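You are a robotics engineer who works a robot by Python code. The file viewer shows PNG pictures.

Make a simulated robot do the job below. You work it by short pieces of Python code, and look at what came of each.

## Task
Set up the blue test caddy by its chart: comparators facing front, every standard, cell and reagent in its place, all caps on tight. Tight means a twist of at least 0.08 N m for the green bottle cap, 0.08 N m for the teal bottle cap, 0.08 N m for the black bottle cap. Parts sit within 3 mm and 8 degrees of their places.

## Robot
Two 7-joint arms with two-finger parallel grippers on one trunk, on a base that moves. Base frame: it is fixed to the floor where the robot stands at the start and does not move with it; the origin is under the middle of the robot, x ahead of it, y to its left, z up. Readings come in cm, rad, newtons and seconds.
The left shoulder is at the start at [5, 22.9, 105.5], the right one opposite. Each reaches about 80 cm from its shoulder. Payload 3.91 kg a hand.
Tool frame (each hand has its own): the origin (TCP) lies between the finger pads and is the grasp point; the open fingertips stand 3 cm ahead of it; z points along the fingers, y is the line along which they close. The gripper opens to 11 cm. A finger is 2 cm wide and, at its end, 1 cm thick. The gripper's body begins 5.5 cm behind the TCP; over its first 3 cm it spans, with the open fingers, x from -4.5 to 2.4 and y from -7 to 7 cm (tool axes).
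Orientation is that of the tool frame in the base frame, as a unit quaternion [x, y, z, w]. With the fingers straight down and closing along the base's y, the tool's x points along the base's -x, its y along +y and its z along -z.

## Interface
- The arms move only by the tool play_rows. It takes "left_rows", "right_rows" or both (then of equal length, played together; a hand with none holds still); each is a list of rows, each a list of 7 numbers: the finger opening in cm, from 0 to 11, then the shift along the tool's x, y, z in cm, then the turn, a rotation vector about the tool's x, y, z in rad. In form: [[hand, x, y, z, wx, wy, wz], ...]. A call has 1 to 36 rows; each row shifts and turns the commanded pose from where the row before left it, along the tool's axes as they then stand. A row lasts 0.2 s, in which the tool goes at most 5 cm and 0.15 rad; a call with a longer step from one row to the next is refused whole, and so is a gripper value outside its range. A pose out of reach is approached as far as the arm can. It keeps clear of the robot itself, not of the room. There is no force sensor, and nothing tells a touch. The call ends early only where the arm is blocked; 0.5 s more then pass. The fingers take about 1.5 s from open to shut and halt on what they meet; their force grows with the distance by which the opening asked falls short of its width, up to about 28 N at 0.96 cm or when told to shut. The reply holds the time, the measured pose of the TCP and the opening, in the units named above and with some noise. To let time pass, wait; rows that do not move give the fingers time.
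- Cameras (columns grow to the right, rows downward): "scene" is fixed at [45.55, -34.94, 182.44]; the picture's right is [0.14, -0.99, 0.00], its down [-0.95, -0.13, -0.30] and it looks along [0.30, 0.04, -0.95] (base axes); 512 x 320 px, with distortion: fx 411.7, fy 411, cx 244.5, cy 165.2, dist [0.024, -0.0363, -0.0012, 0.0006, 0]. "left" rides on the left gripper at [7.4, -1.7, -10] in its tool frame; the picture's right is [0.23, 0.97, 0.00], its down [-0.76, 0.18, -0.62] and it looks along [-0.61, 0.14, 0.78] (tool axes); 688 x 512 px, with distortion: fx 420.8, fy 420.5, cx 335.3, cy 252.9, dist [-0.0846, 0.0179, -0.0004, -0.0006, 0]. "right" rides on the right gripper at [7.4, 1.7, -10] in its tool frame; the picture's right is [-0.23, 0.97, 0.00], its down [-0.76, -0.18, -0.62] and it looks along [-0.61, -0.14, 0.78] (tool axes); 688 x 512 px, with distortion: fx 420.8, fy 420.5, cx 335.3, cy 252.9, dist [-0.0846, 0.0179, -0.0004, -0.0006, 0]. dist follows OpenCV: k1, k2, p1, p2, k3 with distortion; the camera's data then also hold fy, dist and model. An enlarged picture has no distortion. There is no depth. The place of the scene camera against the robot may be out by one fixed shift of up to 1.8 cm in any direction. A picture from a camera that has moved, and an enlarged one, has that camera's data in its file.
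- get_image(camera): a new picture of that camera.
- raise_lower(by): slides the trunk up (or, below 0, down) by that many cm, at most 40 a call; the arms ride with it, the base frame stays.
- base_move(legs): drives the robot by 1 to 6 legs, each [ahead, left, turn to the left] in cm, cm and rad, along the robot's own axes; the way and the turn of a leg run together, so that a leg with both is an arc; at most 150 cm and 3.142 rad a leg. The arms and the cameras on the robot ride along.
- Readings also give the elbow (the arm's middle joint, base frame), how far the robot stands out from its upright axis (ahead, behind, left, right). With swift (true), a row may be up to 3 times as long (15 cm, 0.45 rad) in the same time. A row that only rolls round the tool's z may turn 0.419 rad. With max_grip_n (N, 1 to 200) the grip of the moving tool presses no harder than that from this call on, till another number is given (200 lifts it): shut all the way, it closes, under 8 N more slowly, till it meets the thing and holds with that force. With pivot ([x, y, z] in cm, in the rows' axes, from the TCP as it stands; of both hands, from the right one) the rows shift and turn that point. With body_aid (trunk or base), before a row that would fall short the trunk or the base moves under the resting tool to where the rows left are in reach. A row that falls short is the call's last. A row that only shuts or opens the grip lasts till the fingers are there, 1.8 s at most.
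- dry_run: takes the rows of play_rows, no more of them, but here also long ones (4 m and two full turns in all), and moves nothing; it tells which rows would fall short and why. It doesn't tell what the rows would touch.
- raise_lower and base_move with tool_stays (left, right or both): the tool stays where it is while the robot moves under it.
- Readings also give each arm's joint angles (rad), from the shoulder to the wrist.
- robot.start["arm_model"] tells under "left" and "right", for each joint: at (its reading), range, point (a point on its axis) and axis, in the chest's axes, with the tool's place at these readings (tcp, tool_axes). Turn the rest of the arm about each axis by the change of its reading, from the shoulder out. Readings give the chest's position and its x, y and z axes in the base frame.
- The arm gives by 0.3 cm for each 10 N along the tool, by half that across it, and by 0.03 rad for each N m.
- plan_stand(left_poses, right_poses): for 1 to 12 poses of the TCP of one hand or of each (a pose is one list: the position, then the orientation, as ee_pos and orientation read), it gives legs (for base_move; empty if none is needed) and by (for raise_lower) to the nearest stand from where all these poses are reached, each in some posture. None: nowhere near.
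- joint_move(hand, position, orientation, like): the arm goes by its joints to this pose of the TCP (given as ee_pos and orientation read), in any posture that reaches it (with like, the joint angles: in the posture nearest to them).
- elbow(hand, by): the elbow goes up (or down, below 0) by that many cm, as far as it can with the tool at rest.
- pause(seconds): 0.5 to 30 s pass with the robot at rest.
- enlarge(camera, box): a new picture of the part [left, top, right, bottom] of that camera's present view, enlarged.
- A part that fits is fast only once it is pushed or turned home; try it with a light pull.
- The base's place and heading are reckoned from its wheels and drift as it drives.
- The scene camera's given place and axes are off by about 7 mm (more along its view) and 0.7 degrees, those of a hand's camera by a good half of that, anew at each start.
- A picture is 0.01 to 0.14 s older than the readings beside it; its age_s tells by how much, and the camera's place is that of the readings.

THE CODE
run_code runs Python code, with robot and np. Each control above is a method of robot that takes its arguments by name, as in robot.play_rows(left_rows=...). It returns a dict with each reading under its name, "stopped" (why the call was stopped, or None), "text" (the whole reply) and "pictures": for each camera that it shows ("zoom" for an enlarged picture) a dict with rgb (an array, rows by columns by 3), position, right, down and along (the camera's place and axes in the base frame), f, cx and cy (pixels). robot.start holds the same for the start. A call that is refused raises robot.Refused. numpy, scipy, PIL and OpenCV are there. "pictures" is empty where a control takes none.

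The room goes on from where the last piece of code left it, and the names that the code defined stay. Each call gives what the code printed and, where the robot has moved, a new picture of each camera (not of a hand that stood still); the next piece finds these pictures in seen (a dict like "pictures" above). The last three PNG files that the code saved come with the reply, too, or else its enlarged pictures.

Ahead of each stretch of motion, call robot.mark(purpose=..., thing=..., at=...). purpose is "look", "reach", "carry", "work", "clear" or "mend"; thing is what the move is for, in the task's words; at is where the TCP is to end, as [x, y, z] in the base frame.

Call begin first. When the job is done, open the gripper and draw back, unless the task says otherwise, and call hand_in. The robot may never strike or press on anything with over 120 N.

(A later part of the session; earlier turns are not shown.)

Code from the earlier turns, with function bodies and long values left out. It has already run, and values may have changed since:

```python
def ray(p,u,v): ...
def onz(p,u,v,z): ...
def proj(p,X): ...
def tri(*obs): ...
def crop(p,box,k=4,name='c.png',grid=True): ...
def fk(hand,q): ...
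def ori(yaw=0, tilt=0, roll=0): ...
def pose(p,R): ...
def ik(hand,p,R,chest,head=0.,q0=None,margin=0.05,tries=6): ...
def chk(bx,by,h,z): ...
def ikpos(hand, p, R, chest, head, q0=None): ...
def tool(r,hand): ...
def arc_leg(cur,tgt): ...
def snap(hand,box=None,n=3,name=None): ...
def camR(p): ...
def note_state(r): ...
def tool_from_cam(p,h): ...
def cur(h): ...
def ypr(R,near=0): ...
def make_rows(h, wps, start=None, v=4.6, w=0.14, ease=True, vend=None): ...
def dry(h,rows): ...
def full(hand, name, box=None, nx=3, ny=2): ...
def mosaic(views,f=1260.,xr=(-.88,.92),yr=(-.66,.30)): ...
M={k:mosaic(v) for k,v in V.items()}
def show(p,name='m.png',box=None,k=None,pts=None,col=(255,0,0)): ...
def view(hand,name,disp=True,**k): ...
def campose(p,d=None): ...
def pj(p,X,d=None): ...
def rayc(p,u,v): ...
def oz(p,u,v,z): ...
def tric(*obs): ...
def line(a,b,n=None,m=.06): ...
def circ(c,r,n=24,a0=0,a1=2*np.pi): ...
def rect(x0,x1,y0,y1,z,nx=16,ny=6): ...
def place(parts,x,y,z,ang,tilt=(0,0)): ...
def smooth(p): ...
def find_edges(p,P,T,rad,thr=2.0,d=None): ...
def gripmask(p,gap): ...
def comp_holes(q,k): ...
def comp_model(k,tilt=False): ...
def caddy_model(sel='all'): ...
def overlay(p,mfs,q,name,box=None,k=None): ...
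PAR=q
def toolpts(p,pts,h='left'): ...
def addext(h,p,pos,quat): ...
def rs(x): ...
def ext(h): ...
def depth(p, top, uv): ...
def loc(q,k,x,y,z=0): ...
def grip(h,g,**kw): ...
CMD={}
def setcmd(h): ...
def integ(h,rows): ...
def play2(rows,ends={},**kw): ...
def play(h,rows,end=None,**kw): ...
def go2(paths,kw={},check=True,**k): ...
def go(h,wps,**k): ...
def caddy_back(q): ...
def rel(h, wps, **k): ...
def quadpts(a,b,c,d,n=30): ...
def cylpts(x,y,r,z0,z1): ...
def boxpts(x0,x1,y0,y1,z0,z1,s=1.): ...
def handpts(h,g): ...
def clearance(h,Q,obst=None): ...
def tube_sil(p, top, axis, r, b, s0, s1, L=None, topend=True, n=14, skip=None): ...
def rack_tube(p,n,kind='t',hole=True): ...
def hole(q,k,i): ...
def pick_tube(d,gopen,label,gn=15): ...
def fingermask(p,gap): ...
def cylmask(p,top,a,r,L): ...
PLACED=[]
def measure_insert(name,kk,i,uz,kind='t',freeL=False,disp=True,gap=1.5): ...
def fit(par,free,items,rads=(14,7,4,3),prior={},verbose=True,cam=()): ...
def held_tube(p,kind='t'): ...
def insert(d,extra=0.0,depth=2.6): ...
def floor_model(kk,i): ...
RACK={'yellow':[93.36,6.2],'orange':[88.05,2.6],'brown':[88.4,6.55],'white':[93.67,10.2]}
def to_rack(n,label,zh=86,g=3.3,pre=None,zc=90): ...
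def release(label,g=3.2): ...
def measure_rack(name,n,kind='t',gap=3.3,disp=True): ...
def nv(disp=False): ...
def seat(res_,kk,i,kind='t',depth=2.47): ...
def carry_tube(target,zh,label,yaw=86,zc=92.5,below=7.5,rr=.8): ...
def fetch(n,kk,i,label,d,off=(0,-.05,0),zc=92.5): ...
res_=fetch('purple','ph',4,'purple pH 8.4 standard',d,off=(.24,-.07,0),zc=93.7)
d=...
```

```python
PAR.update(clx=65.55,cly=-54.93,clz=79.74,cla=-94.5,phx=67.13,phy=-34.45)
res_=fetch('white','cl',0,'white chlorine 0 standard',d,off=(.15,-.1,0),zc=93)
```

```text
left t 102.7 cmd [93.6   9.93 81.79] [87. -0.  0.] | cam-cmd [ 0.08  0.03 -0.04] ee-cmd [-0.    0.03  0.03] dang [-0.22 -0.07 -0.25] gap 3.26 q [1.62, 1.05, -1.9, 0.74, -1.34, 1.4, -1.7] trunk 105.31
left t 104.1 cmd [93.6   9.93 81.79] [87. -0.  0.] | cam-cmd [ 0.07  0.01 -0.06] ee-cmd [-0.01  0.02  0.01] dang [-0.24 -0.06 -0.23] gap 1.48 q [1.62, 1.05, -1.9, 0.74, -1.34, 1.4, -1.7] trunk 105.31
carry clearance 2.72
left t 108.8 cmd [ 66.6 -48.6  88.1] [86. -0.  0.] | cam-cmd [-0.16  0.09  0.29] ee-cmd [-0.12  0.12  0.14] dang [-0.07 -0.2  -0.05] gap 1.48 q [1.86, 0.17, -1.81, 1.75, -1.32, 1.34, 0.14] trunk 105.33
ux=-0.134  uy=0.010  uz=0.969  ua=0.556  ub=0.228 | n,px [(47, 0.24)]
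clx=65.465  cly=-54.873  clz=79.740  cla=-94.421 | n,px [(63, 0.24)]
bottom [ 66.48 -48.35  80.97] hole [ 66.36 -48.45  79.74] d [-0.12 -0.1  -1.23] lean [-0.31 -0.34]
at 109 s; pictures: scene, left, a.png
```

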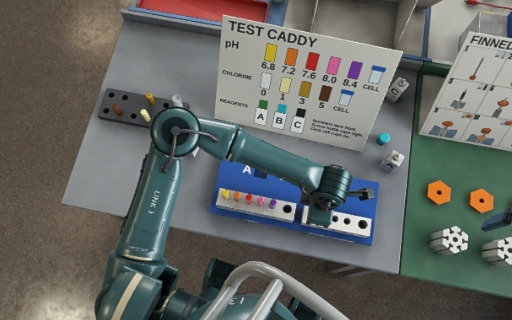

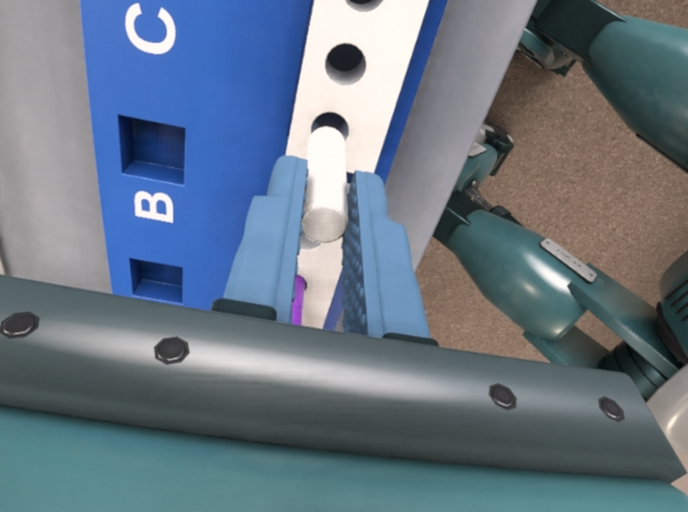

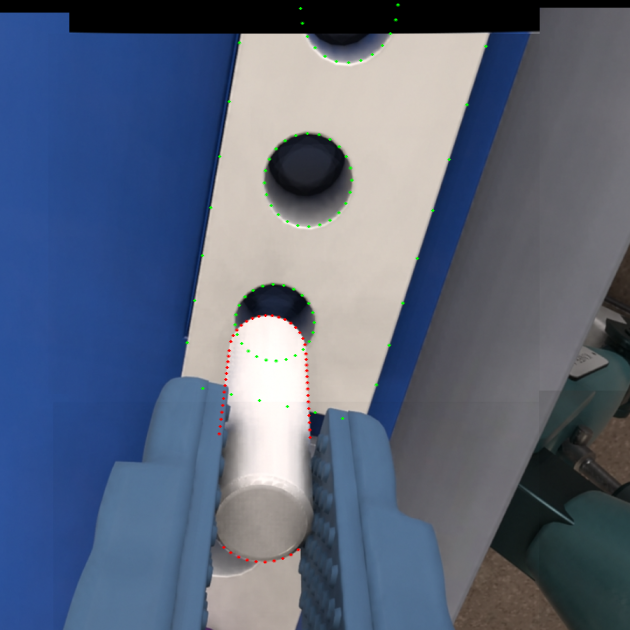

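```python
PAR.update(clx=65.47,cly=-54.88,cla=-94.42)
RACK['cream']=[87.9,-1.5];RACK['ochre']=[92.8,-1.9]
if seat(res_,'cl',0):
    release('white chlorine 0 standard');r=to_rack('cream','cream chlorine 1 standard',zc=90.5);d=measure_rack(nv(),'cream')
```

```text
left t 110.0 cmd [ 66.49 -48.7   84.4 ] [86. -0.  0.] | cam-cmd [-0.22  0.09  0.3 ] ee-cmd [-0.25  0.12  0.21] dang [-0.12 -0.18 -0.21] gap 1.48 q [1.8, 0.15, -1.86, 1.75, -1.39, 1.28, 0.16] trunk 105.33
ux=-0.152  uy=-0.003  uz=0.968  ua=0.034  ub=0.100 | n,px [(19, 0.26)]
clx=65.490  cly=-54.827  clz=79.672  cla=-94.430 | n,px [(49, 0.28)]
bottom [ 66.32 -48.48  77.27] hole [ 66.39 -48.4   79.67] d [0.07 0.08 2.4 ] lean [-0.3   0.16]
SEATED
left t 110.8 cmd [ 66.49 -48.7   84.4 ] [86. -0.  0.] | cam-cmd [-0.31  0.06  0.18] ee-cmd [-0.23  0.14  0.27] dang [-0.04 -0.31 -0.18] gap 3.2 q [1.8, 0.15, -1.86, 1.76, -1.39, 1.28, 0.16] trunk 105.33
left t 114.4 cmd [87.95 -1.6  86.  ] [87. -0.  0.] | cam-cmd [-0.02  0.1   0.  ] ee-cmd [-0.02  0.19  0.06] dang [-0.13 -0.17  0.11] gap 3.28 q [1.82, 1.22, -1.92, 1.42, -1.47, 1.47, -1.18] trunk 105.62
creamx=87.883  creamy=-1.561 | n,px [(44, 0.34)]
pick offset [-0.05 -0.06 -4.3 ]
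at 114 s; pictures: scene, left, a.png, b.png
```

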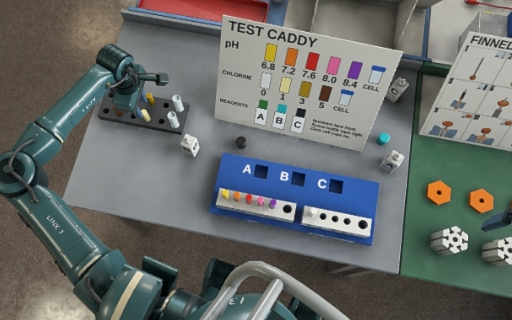

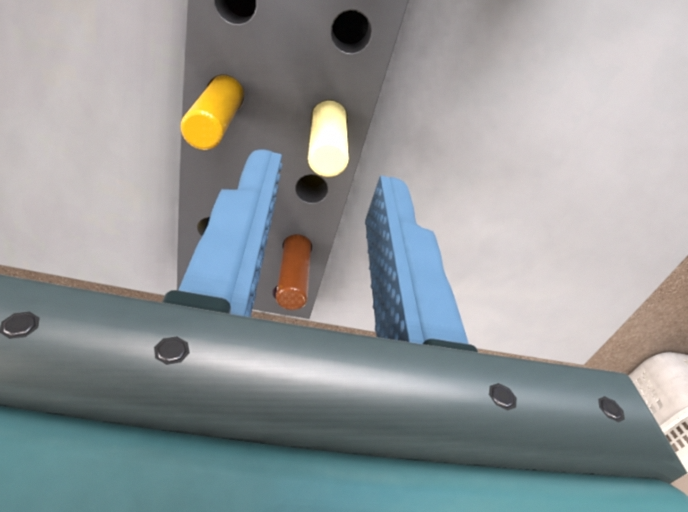

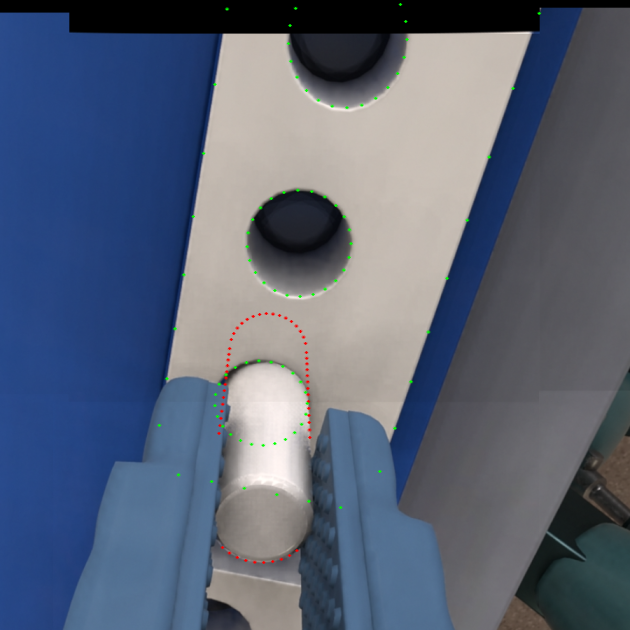

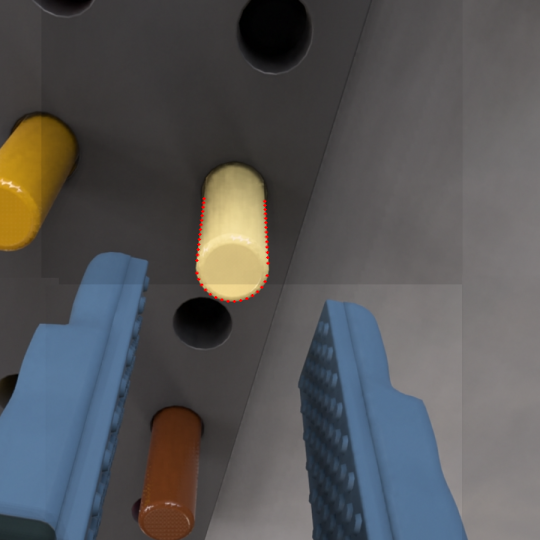

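```python
res_=fetch('cream','cl',1,'cream chlorine 1 standard',d,off=(.2,-.1,0),zc=93)
```

```text
left t 115.7 cmd [87.9  -1.66 81.7 ] [87. -0.  0.] | cam-cmd [-0.1  -0.01 -0.03] ee-cmd [-0.08  0.06  0.02] dang [-0.07 -0.13 -0.01] gap 3.28 q [1.8, 1.2, -2.03, 1.42, -1.45, 1.34, -1.18] trunk 105.3
left t 117.0 cmd [87.9  -1.66 81.7 ] [87. -0.  0.] | cam-cmd [-0.1  -0.02 -0.02] ee-cmd [-0.08  0.06  0.02] dang [-0.08 -0.13 -0.01] gap 1.47 q [1.8, 1.2, -2.03, 1.42, -1.45, 1.34, -1.18] trunk 105.3
carry clearance 1.25
left t 121.2 cmd [ 66.33 -51.54  88.1 ] [86. -0.  0.] | cam-cmd [-0.17  0.07  0.13] ee-cmd [-0.29  0.11  0.27] dang [-0.11 -0.24  0.01] gap 1.47 q [1.86, 0.07, -1.82, 1.65, -1.29, 1.32, 0.13] trunk 105.47
ux=-0.094  uy=0.012  uz=0.960  ua=0.426  ub=0.382 | n,px [(47, 0.27)]
clx=65.617  cly=-54.937  clz=79.670  cla=-94.414 | n,px [(61, 0.21)]
bottom [ 66.2  -51.36  80.82] hole [ 66.28 -51.5   79.67] d [ 0.08 -0.14 -1.15] lean [-0.39 -0.16]
at 121 s; pictures: scene, left, a.png
```

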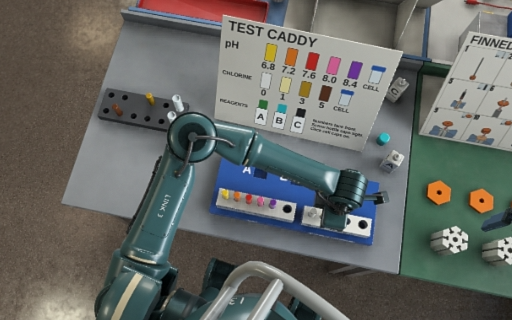

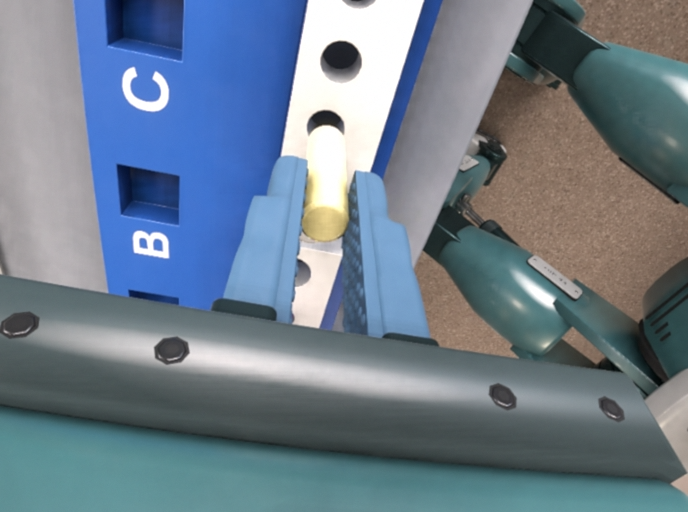

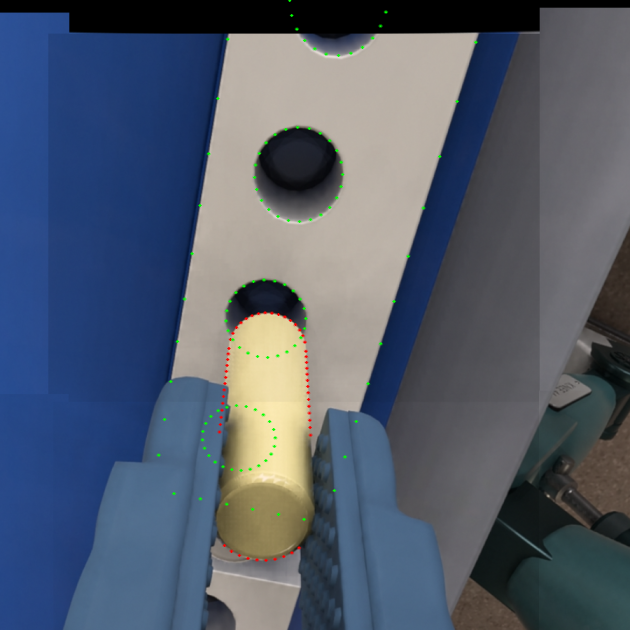

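```python
if seat(res_,'cl',1):
    release('cream chlorine 1 standard');r=to_rack('ochre','ochre chlorine 3 standard',zc=90.5);d=measure_rack(nv(),'ochre')
```

```text
left t 122.5 cmd [ 66.41 -51.68  84.48] [86. -0.  0.] | cam-cmd [-0.13  0.22  0.24] ee-cmd [-0.2   0.23  0.23] dang [-0.05 -0.06 -0.  ] gap 1.47 q [1.8, 0.05, -1.87, 1.64, -1.35, 1.27, 0.14] trunk 105.47
ux=-0.106  uy=0.014  uz=0.967  ua=-0.003  ub=-0.678 | n,px [(22, 0.65)]
clx=65.605  cly=-54.777  clz=79.728  cla=-94.471 | n,px [(50, 0.27)]
bottom [ 66.2  -51.36  77.31] hole [ 66.27 -51.34  79.73] d [0.07 0.02 2.42] lean [0.68 0.02]
SEATED
left t 123.3 cmd [ 66.41 -51.68  84.48] [86. -0.  0.] | cam-cmd [-0.14  0.22  0.23] ee-cmd [-0.2   0.23  0.22] dang [-0.05 -0.06 -0.01] gap 3.19 q [1.8, 0.05, -1.87, 1.64, -1.35, 1.27, 0.14] trunk 105.47
left t 127.2 cmd [92.85 -2.   86.  ] [87. -0.  0.] | cam-cmd [0.   0.08 0.02] ee-cmd [-0.15  0.2   0.11] dang [-0.23 -0.18  0.01] gap 3.28 q [1.79, 1.05, -1.95, 1.15, -1.39, 1.44, -1.3] trunk 105.36
ochrex=92.914  ochrey=-1.792 | n,px [(44, 0.66)]
pick offset [ 0.06  0.13 -4.32]
at 127 s; pictures: scene, left, a.png, b.png
```

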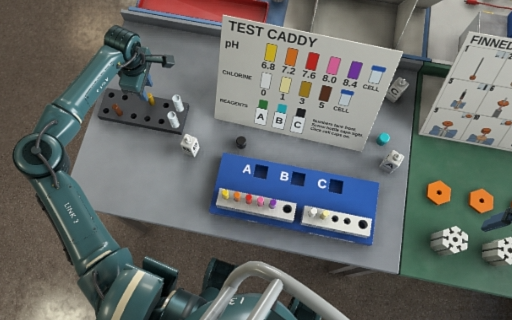

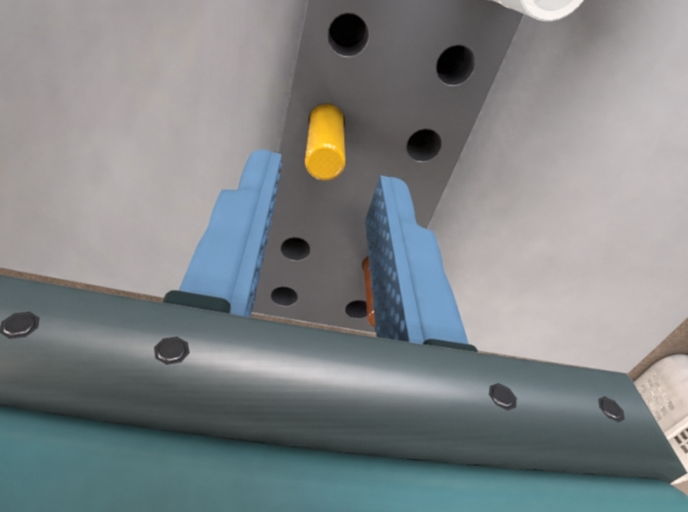

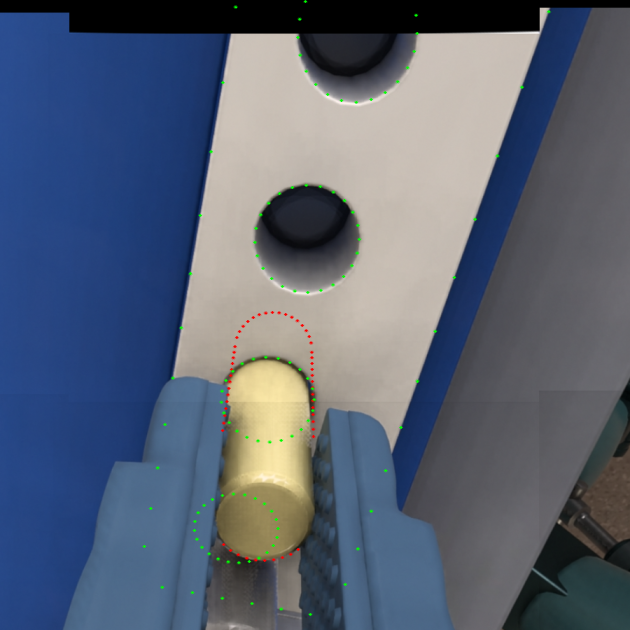

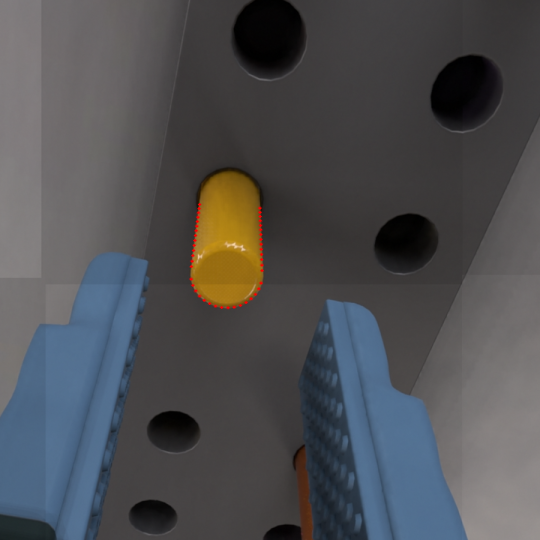

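```python
res_=fetch('ochre','cl',2,'ochre chlorine 3 standard',d,off=(.25,-.17,0),zc=93)
```

```text
left t 128.6 cmd [92.91 -1.87 81.68] [87. -0.  0.] | cam-cmd [-0.   -0.2  -0.05] ee-cmd [-0.1  -0.03 -0.04] dang [-0.14 -0.18  0.03] gap 3.28 q [1.7, 1.03, -1.95, 1.13, -1.39, 1.35, -1.31] trunk 105.36
left t 129.9 cmd [92.91 -1.87 81.68] [87. -0.  0.] | cam-cmd [-0.02 -0.19 -0.06] ee-cmd [-0.11 -0.03 -0.05] dang [-0.13 -0.18  0.06] gap 1.49 q [1.7, 1.03, -1.95, 1.13, -1.39, 1.35, -1.31] trunk 105.36
carry clearance 1.29
left t 134.4 cmd [ 66.15 -54.6   88.1 ] [86. -0.  0.] | cam-cmd [-0.19  0.09  0.22] ee-cmd [-0.12  0.17  0.11] dang [-0.17 -0.25 -0.13] gap 1.49 q [1.85, -0.03, -1.82, 1.53, -1.28, 1.33, 0.1] trunk 105.58
ux=-0.182  uy=0.049  uz=0.982  ua=-0.046  ub=0.355 | n,px [(49, 0.61)]
clx=65.553  cly=-54.878  clz=79.719  cla=-94.550 | n,px [(54, 0.22)]
bottom [ 65.98 -54.37  80.89] hole [ 65.99 -54.43  79.72] d [ 0.   -0.06 -1.17] lean [-0.46  0.33]
at 134 s; pictures: scene, left, a.png
```

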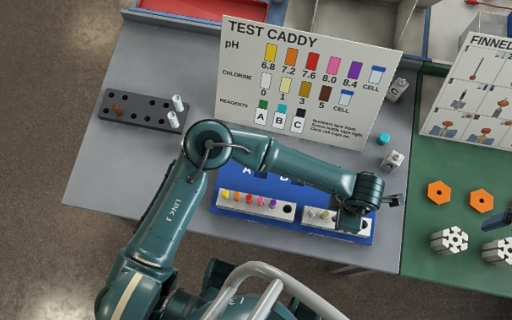

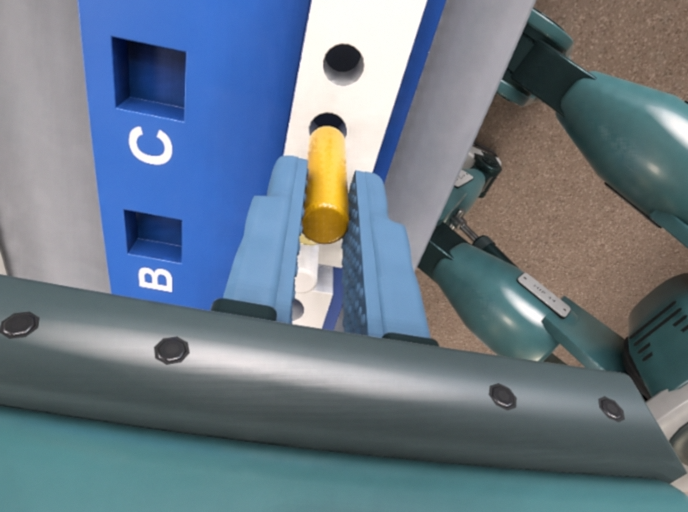

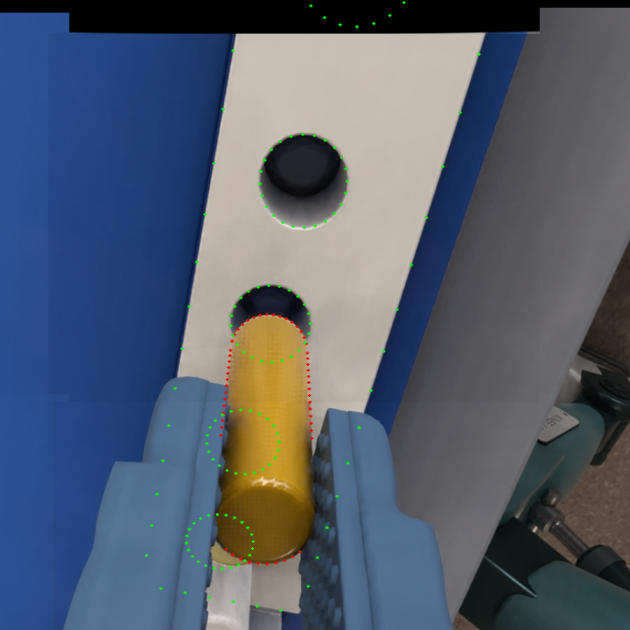

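```python
if seat(res_,'cl',2):
    release('ochre chlorine 3 standard');r=to_rack('brown','brown chlorine 5 standard',zc=90.5);d=measure_rack(nv(),'brown')
```

```text
left t 135.8 cmd [ 66.15 -54.66  84.46] [86. -0.  0.] | cam-cmd [-0.45  0.16  0.21] ee-cmd [-0.34  0.24  0.18] dang [-0.05 -0.26 -0.11] gap 1.49 q [1.81, -0.04, -1.88, 1.53, -1.31, 1.26, 0.12] trunk 105.26
ux=-0.219  uy=0.026  uz=1.000  ua=0.164  ub=-0.588 | n,px [(29, 0.67)]
clx=65.356  cly=-54.833  clz=79.678  cla=-94.317 | n,px [(43, 0.22)]
bottom [ 65.65 -54.29  77.21] hole [ 65.79 -54.38  79.68] d [ 0.14 -0.1   2.46] lean [0.48 0.06]
SEATED
left t 136.3 cmd [ 66.15 -54.66  84.46] [86. -0.  0.] | cam-cmd [-0.45  0.16  0.2 ] ee-cmd [-0.34  0.24  0.16] dang [-0.06 -0.26 -0.12] gap 3.21 q [1.81, -0.04, -1.88, 1.53, -1.31, 1.26, 0.12] trunk 105.26
left t 140.5 cmd [88.45  6.45 86.  ] [87. -0.  0.] | cam-cmd [-0.05 -0.1   0.03] ee-cmd [-0.04  0.05  0.02] dang [-0.25 -0.17  0.05] gap 3.31 q [1.88, 1.27, -2.01, 1.24, -1.44, 1.47, -1.43] trunk 105.37
brownx=88.433  browny=6.375 | n,px [(44, 0.43)]
pick offset [ 0.03  0.02 -4.33]
at 141 s; pictures: scene, left, a.png, b.png
```

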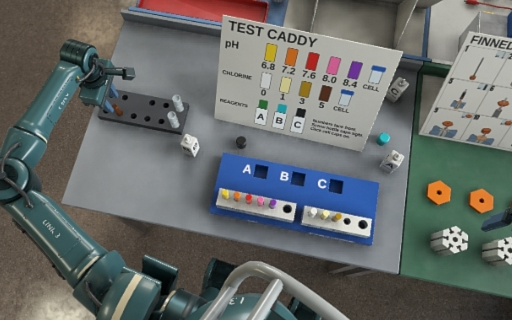

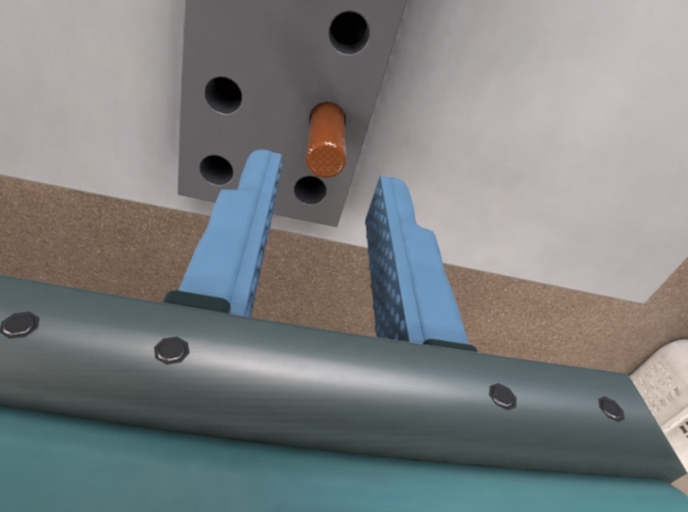

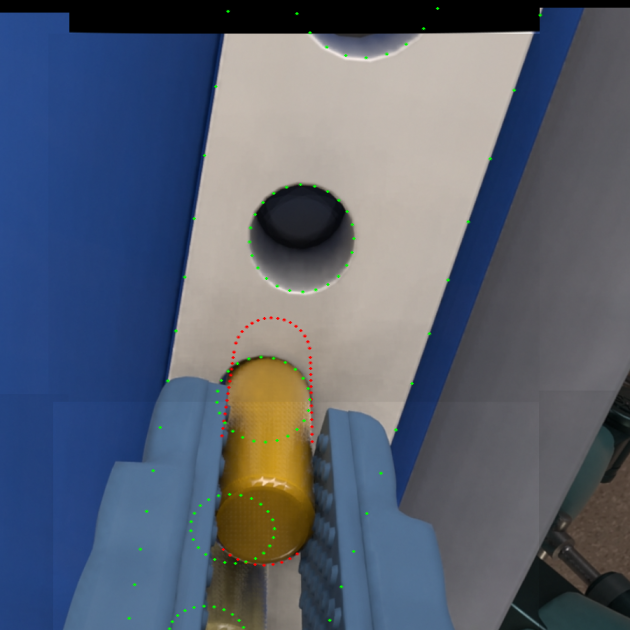

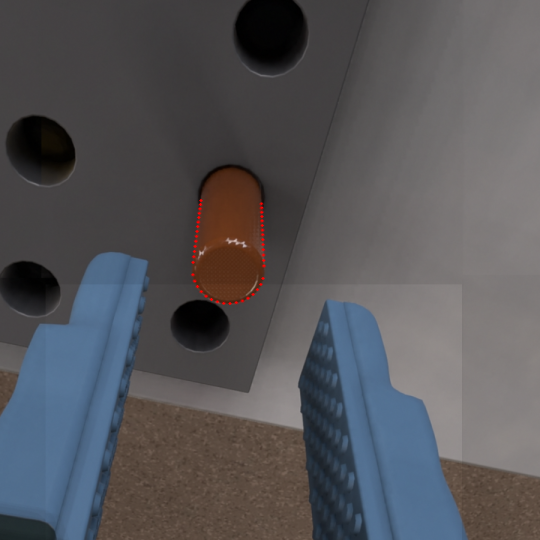

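```python
res_=fetch('brown','cl',3,'brown chlorine 5 standard',d,off=(.27,-.15,0),zc=93)
```

```text
left t 141.9 cmd [88.48  6.47 81.67] [87. -0.  0.] | cam-cmd [-0.02 -0.01 -0.05] ee-cmd [-0.08  0.04  0.06] dang [-0.2  -0.05 -0.07] gap 3.31 q [1.82, 1.25, -2.08, 1.23, -1.4, 1.34, -1.44] trunk 105.39
left t 143.2 cmd [88.48  6.47 81.67] [87. -0.  0.] | cam-cmd [-0.02 -0.   -0.05] ee-cmd [-0.09  0.04  0.05] dang [-0.19 -0.05 -0.09] gap 1.5 q [1.82, 1.25, -2.08, 1.23, -1.4, 1.34, -1.44] trunk 105.39
carry clearance 1.41
left t 148.0 cmd [ 65.94 -57.57  88.1 ] [86. -0.  0.] | cam-cmd [-0.33  0.23  0.27] ee-cmd [-0.42  0.14  0.06] dang [-0.21 -0.02  0.07] gap 1.5 q [1.87, -0.13, -1.84, 1.4, -1.22, 1.32, 0.07] trunk 105.49
ux=-0.046  uy=0.027  uz=0.992  ua=0.268  ub=0.153 | n,px [(50, 0.39)]
clx=65.491  cly=-54.836  clz=79.805  cla=-94.487 | n,px [(57, 0.32)]
bottom [ 65.6  -57.27  80.93] hole [ 65.69 -57.38  79.81] d [ 0.09 -0.11 -1.12] lean [-0.1  -0.24]
at 148 s; pictures: scene, left, a.png
```

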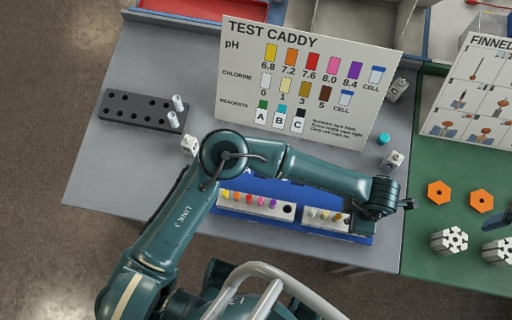

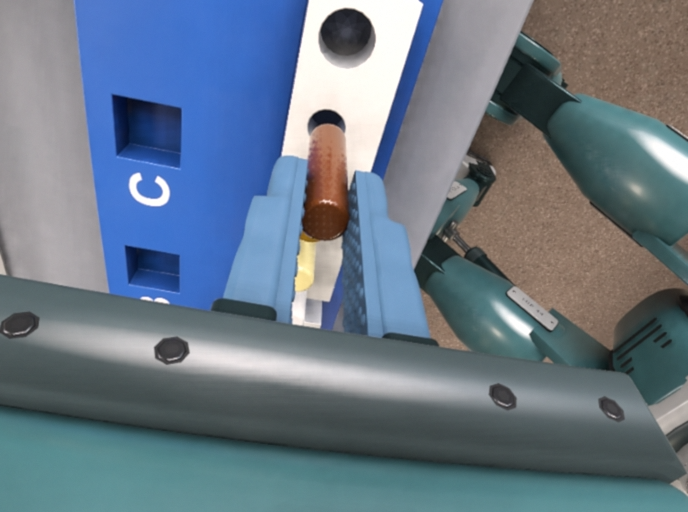

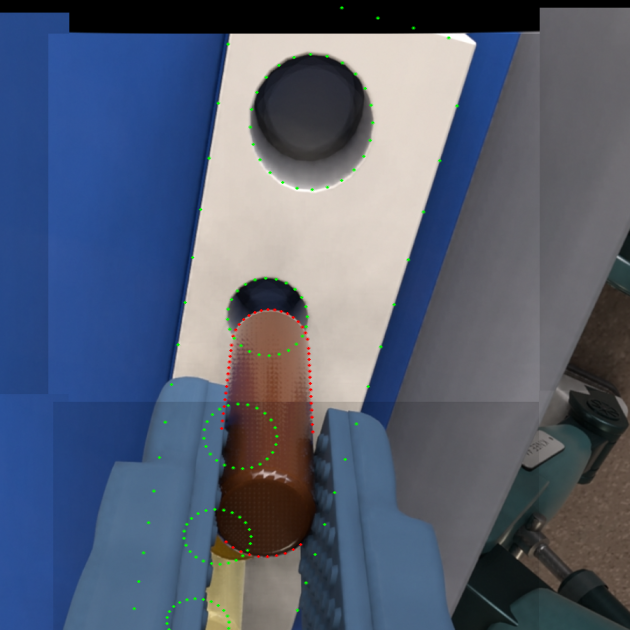

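```python
ok=seat(res_,'cl',3)
# views from above red and purple
cand=[k for k in M if k.startswith('L') and abs(tool_from_cam(M[k],'left')[0][1]+5.7)<.6 and tool_from_cam(M[k],'left')[0][0]>85];print(cand)
def cell_top(n):
    def mf(q):
        c=[q[n+'x'],q[n+'y'],q['zc']];a=circ(c,q['rcell'],28);b=circ(c,q['rin'],28);return np.vstack([a[0],b[0]]),np.vstack([a[1],b[1]])
    return mf
k=1/0.485
print(tric((M['L11'],1017*k,367*k),(M[cand[1]],700+272/.6,100+92/.6)))
q=dict(PAR);q.update(zc=82.4,rcell=1.1,rin=.8)
c=oz(M[cand[1]],700+272/.6,100+92/.6,82.4);q['cell1x'],q['cell1y']=c[:2]
c=oz(M[cand[0]],700+283/.6,100+96/.6,82.4);q['cell2x'],q['cell2y']=c[:2]
for k_ in cand: M[k_].pop('mask',None)
its=[(M[k_],cell_top(n)) for k_ in cand for n in('cell1','cell2')]+[(M['L11'],cell_top('cell1'))]
q,_=fit(q,['cell1x','cell1y','cell2x','cell2y','zc','rcell','rin'],its,rads=(14,8,5,3))
overlay(M[cand[0]],[cell_top('cell1'),cell_top('cell2')],q,'b.png',[950,0,1850,600])
print(np.hypot(q['cell1x']-q['cell2x'],q['cell1y']-q['cell2y']))
```

```text
left t 149.4 cmd [ 66.04 -57.69  84.51] [86. -0.  0.] | cam-cmd [-0.32  0.16  0.14] ee-cmd [-0.25  0.09  0.22] dang [-0.11 -0.03 -0.03] gap 1.5 q [1.8, -0.15, -1.89, 1.39, -1.27, 1.27, 0.07] trunk 105.49
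ux=-0.060  uy=0.032  uz=1.016  ua=0.311  ub=-0.062 | n,px [(31, 0.45)]
clx=65.461  cly=-54.924  clz=79.648  cla=-94.369 | n,px [(42, 0.47)]
bottom [ 65.69 -57.43  77.18] hole [ 65.66 -57.47  79.65] d [-0.02 -0.03  2.47] lean [ 0.01 -0.28]
SEATED
['L21', 'L27']
(array([87.404, -9.503, 81.771]), [0.034, 0.034])
cell1x=87.434  cell1y=-9.692  cell2x=92.233  cell2y=-10.054  zc=82.643  rcell=1.054  rin=0.768 | n,px [(55, 1.09), (55, 0.47), (55, 0.33), (50, 0.54), (4, 1.99)]
4.8122614786522915
at 149 s; pictures: scene, left, a.png, b.png
```

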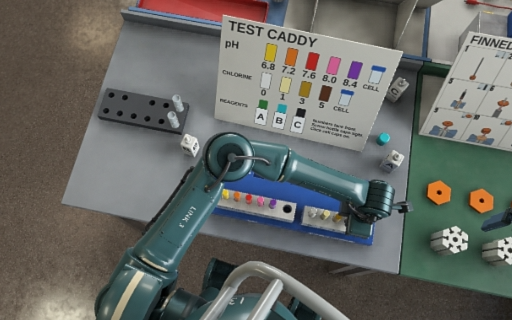

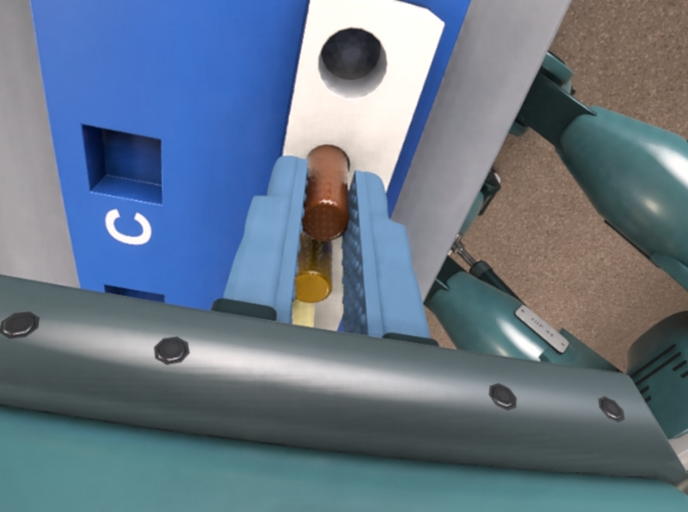

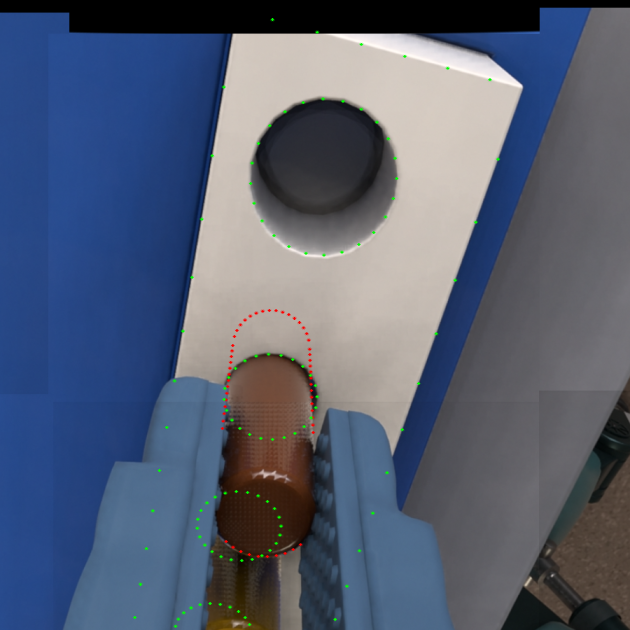

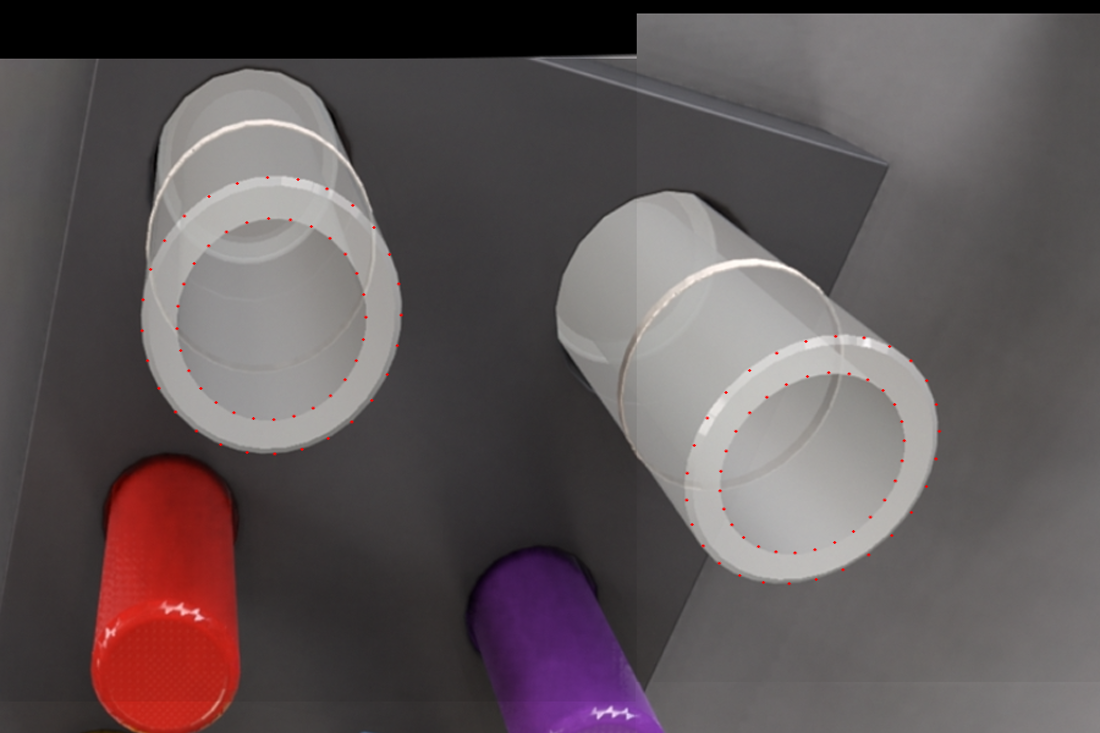

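```python
PAR.update(zc=82.12,rcell=1.095,rin=.8)
RACK['cell1']=[87.25,-9.5];RACK['cell2']=[92.2,-9.9]
def measure_cell(name,n):
    p=M[name];p['mask']=fingermask(p,3.3);q=dict(PAR);tp,tR=tool_from_cam(p,'left')
    q[n+'x'],q[n+'y']=np.array(RACK[n])+(tp-CMD['left'][0])[:2]*.5
    mf=cell_top(n)
    q,_=fit(q,[n+'x',n+'y'],[(p,mf)],rads=(20,12,7,4,3))
    q2,_=fit(q,[n+'x',n+'y','zc'],[(p,mf)],rads=(4,3))
    show(p,'b.png',[700,100,1600,1000],.8,pj(p,mf(q)[0]))
    d=np.array([q[n+'x'],q[n+'y'],q['zc']+.95])-tp;print('pick offset',d.round(2));return d
if ok:
    release('brown chlorine 5 standard');r=to_rack('cell1','pH cell',zh=87.4,zc=91);d=measure_cell(nv(),'cell1')
```

```text
left t 150.2 cmd [ 66.04 -57.69  84.51] [86. -0.  0.] | cam-cmd [-0.31  0.15  0.13] ee-cmd [-0.25  0.08  0.21] dang [-0.11 -0.04 -0.03] gap 3.17 q [1.8, -0.15, -1.89, 1.39, -1.27, 1.27, 0.07] trunk 105.49
left t 153.8 cmd [87.3 -9.6 87.4] [87. -0.  0.] | cam-cmd [-0.05  0.09  0.09] ee-cmd [0.02 0.34 0.18] dang [-0.18 -0.15 -0.1 ] gap 3.17 q [1.93, 1.1, -2.03, 1.54, -1.4, 1.44, -0.97] trunk 105.47
cell1x=87.325  cell1y=-9.562 | n,px [(56, 0.47)]
cell1x=87.324  cell1y=-9.553  zc=82.103 | n,px [(56, 0.38)]
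pick offset [ 0.08 -0.06 -4.42]
at 154 s; pictures: scene, left, b.png
```

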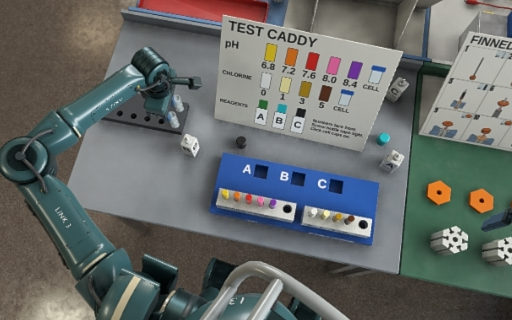

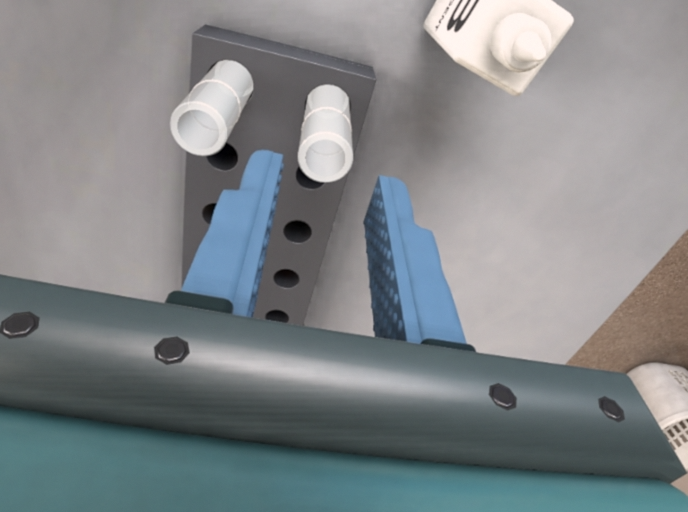

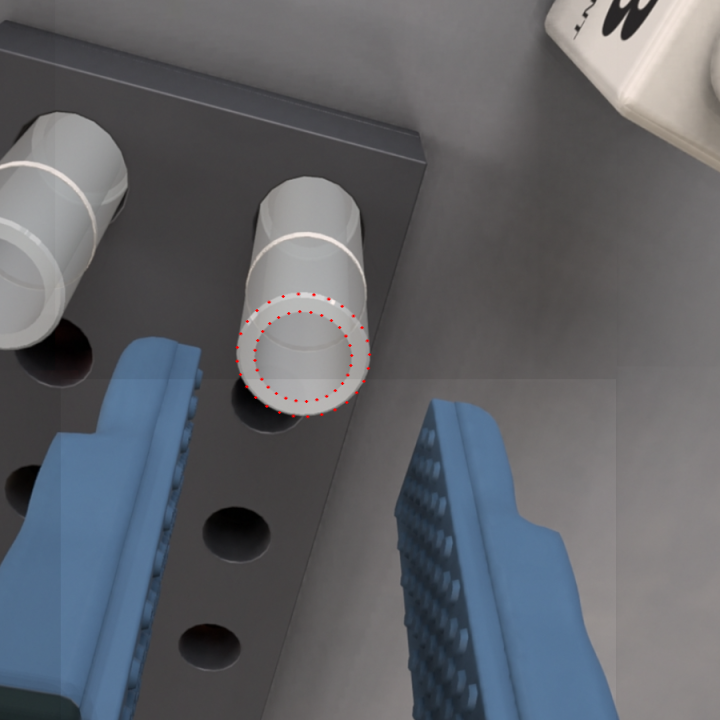

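```python
PAR.update(re=1.095,be=.1,Le=7.8)
def held_cell(p):
    ht=held_tube(p,'e')
    def mf(q):
        top,a=ht.geom(q);P,T=tube_sil(p,top,a,q['re'],q['be'],3.0,q['Le']-.3,L=q['Le'],n=14,topend=False)
        e1=np.cross(a,[1,0,0]);e1/=np.linalg.norm(e1);e2=np.cross(a,e1);t=np.linspace(0,2*np.pi,28,endpoint=False)[:,None]
        return np.vstack([P,top+q['rin']*(e1*np.cos(t)+e2*np.sin(t))]),np.vstack([T,-e1*np.sin(t)+e2*np.cos(t)])
    mf.geom=ht.geom;return mf
def measure_insert(name,kk,i,uz,kind='t',freeL=False,disp=True):
    p=M[name];p.pop('mask',None);smooth(p);pt=dict(p);ht=held_tube(p,kind) if kind=='t' else held_cell(p)
    q=dict(PAR);q.update(ux=0,uy=0,uz=uz,ua=0,ub=0)
    q,_=fit(q,['ux','uy','uz','ua','ub']+(['L'+kind] if freeL else []),[(pt,ht)],rads=(16,8,4,3),prior=dict(uz=(uz,.03),ua=(0,.05 if freeL else .4),ub=(0,.5),uy=(0,.1)))
    top,a=ht.geom(q);m=fingermask(p,2*q['r'+kind]-.1)|cylmask(p,top,a,q['r'+kind],q['L'+kind])
    for c,kd_ in PLACED: m|=cylmask(p,c+[0,0,q['L'+kd_]-2.45],[0,0,1.],q['r'+kd_]+.15,q['L'+kd_]-2.45)
    p['mask']=m;cm=comp_model(kk)
    q,_=fit(q,[kk+c for c in 'xyza'],[(p,cm)],rads=(16,8,4,3),prior={kk+'a':(PAR[kk+'a'],.3),kk+'z':(PAR[kk+'z'],.1)})
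    bot=top-a*q['L'+kind];h=hole(q,kk,i);print('bottom',bot.round(2),'hole',h.round(2),'d',(h-bot).round(2),'lean',np.degrees(a[:2]).round(2))
    if disp: show(p,'a.png',[700,0,1600,900],.8,[(pj(p,ht(q)[0]),(255,0,0)),(pj(p,cm(q)[0]),(0,255,0))])
    return q,h-bot,a
r=pick_tube(d,3.3,'pH cell',gn=12)
if r and 1.9<r['left_finger_gap']<2.3:
    r=carry_tube(hole(PAR,'ph',5)+[.22,-.15,0],89.6,'pH cell',zc=95.5,below=8.8,rr=1.1)
    if r: res_=measure_insert(nv(),'ph',5,.97,kind='e',freeL=True)
```

```text
left t 155.0 cmd [87.38 -9.66 82.98] [87. -0. -0.] | cam-cmd [-0.06 -0.02  0.03] ee-cmd [0.04 0.03 0.09] dang [-0.27 -0.14 -0.05] gap 3.17 q [1.83, 1.09, -2.04, 1.53, -1.44, 1.34, -0.96] trunk 105.47
left t 156.1 cmd [87.38 -9.66 82.98] [87. -0. -0.] | cam-cmd [-0.06 -0.03  0.01] ee-cmd [0.03 0.03 0.07] dang [-0.27 -0.13 -0.03] gap 2.14 q [1.83, 1.09, -2.04, 1.53, -1.44, 1.34, -0.96] trunk 105.47
carry clearance 1.56
left t 159.7 cmd [ 67.1  -42.52  89.6 ] [86. -0.  0.] | cam-cmd [-0.28  0.14  0.32] ee-cmd [-0.16  0.23  0.2 ] dang [-0.21 -0.01  0.18] gap 2.14 q [1.98, 0.35, -1.89, 1.93, -1.26, 1.28, 0.09] trunk 105.46
ux=-0.013  uy=-0.018  uz=1.009  ua=0.020  ub=0.057  Le=7.357 | n,px [(59, 0.48)]
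phx=67.061  phy=-34.526  phz=79.806  pha=-94.672 | n,px [(31, 0.13)]
bottom [ 66.82 -42.36  81.56] hole [ 66.81 -42.44  79.81] d [-0.01 -0.08 -1.75] lean [ 0.12 -0.02]
at 160 s; pictures: scene, left, a.png
```

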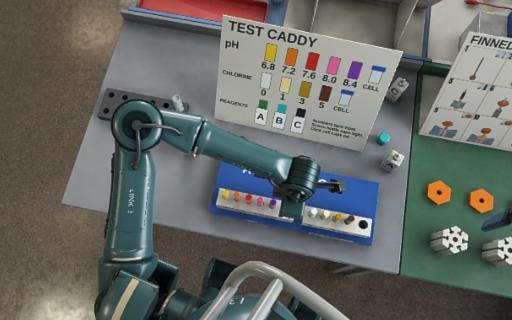

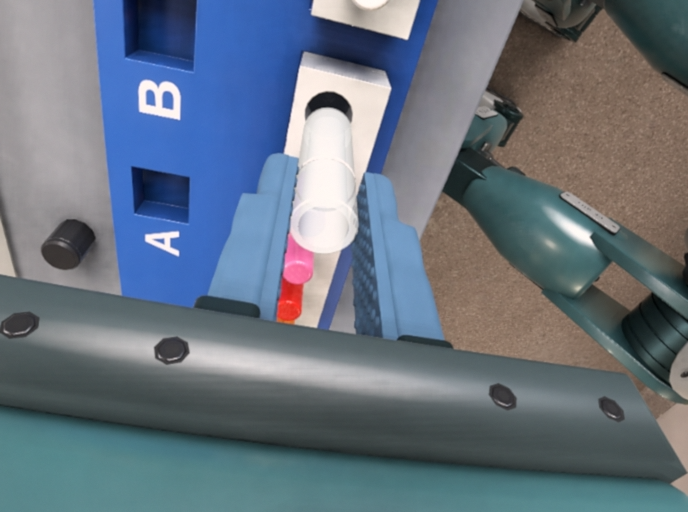

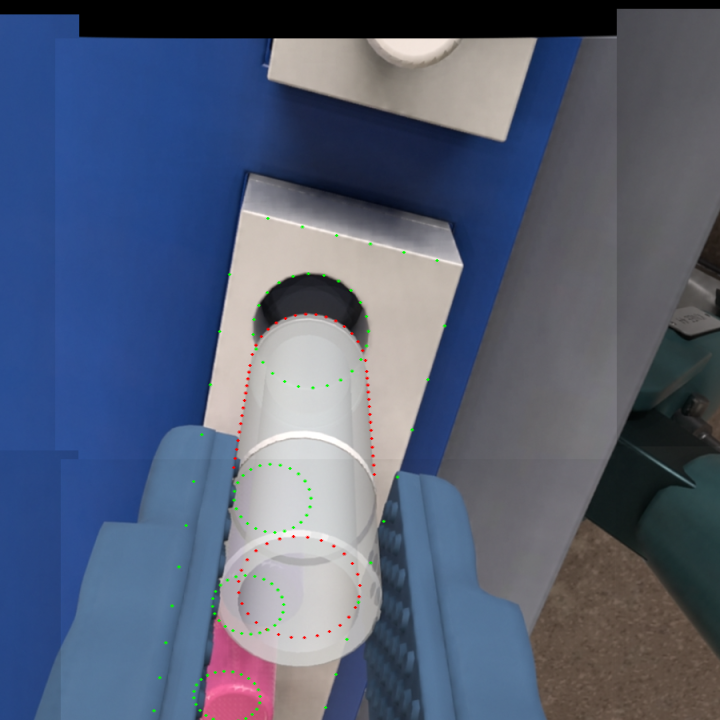

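```python
z=snap('left',[250,85,400,262]);q=res_[0];hc=held_cell(z)
top,a=hc.geom(q);o=circ(top,1.095,40)[0]
show(z,'a.png',[150,0,550,510],2,[(pj(z,hc(q)[0]),(255,0,0)),(pj(z,o),(0,160,0))])
```

```text
at 160 s; pictures: a.png
```

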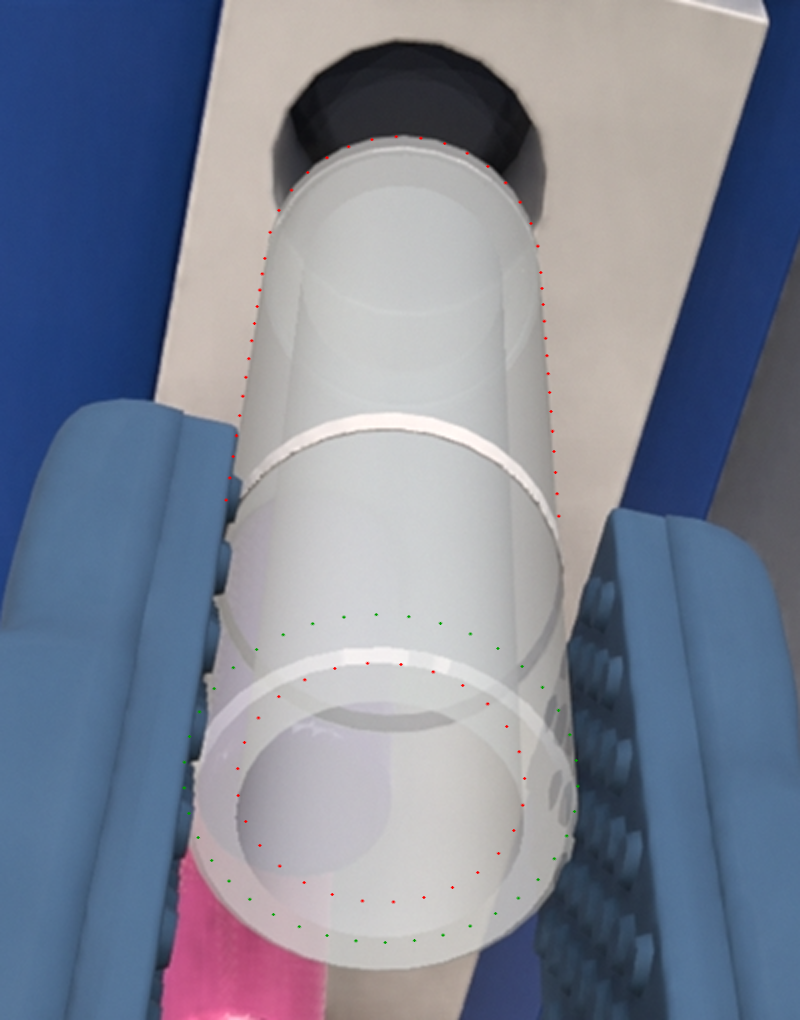

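```python
def held_cell(p):
    ht=held_tube(p,'e')
    def mf(q):
        top,a=ht.geom(q);P,T=tube_sil(p,top,a,q['re'],q['be'],3.0,q['Le']-.3,L=q['Le'],n=14,topend=True)
        k=np.r_[0:28,30:42,44:60];P,T=P[k],T[k]
        e1=np.cross(a,[1,0,0]);e1/=np.linalg.norm(e1);e2=np.cross(a,e1);t=np.linspace(0,2*np.pi,28,endpoint=False)[:,None]
        return np.vstack([P,top+q['rin']*(e1*np.cos(t)+e2*np.sin(t))]),np.vstack([T,-e1*np.sin(t)+e2*np.cos(t)])
    mf.geom=ht.geom;return mf
hc=held_cell(z);q1=dict(q);q1.update(ux=-.2,uz=.95,Le=7.8,be=.06)
for pr in (dict(ua=(0,.03)),dict(ua=(0,.03),uz=(.95,.005))):
    q2,_=fit(q1,['ux','uy','uz','ua','ub','Le'],[(z,hc)],rads=(10,6,4,3),prior=pr)
    top,a=hc.geom(q2);print((hole(q,'ph',5)-(top-a*q2['Le'])).round(2))
show(z,'a.png',[150,0,550,510],1.5,[(pj(z,hc(q2)[0]),(255,0,0))])
```

```text
ux=-0.100  uy=0.002  uz=0.801  ua=-0.008  ub=0.101  Le=7.793 | n,px [(82, 0.42)]
[-0.   -0.16 -1.52]
ux=-0.212  uy=0.022  uz=0.949  ua=-0.008  ub=0.025  Le=7.984 | n,px [(80, 0.6)]
[ 0.02 -0.28 -1.18]
at 160 s; pictures: a.png
```

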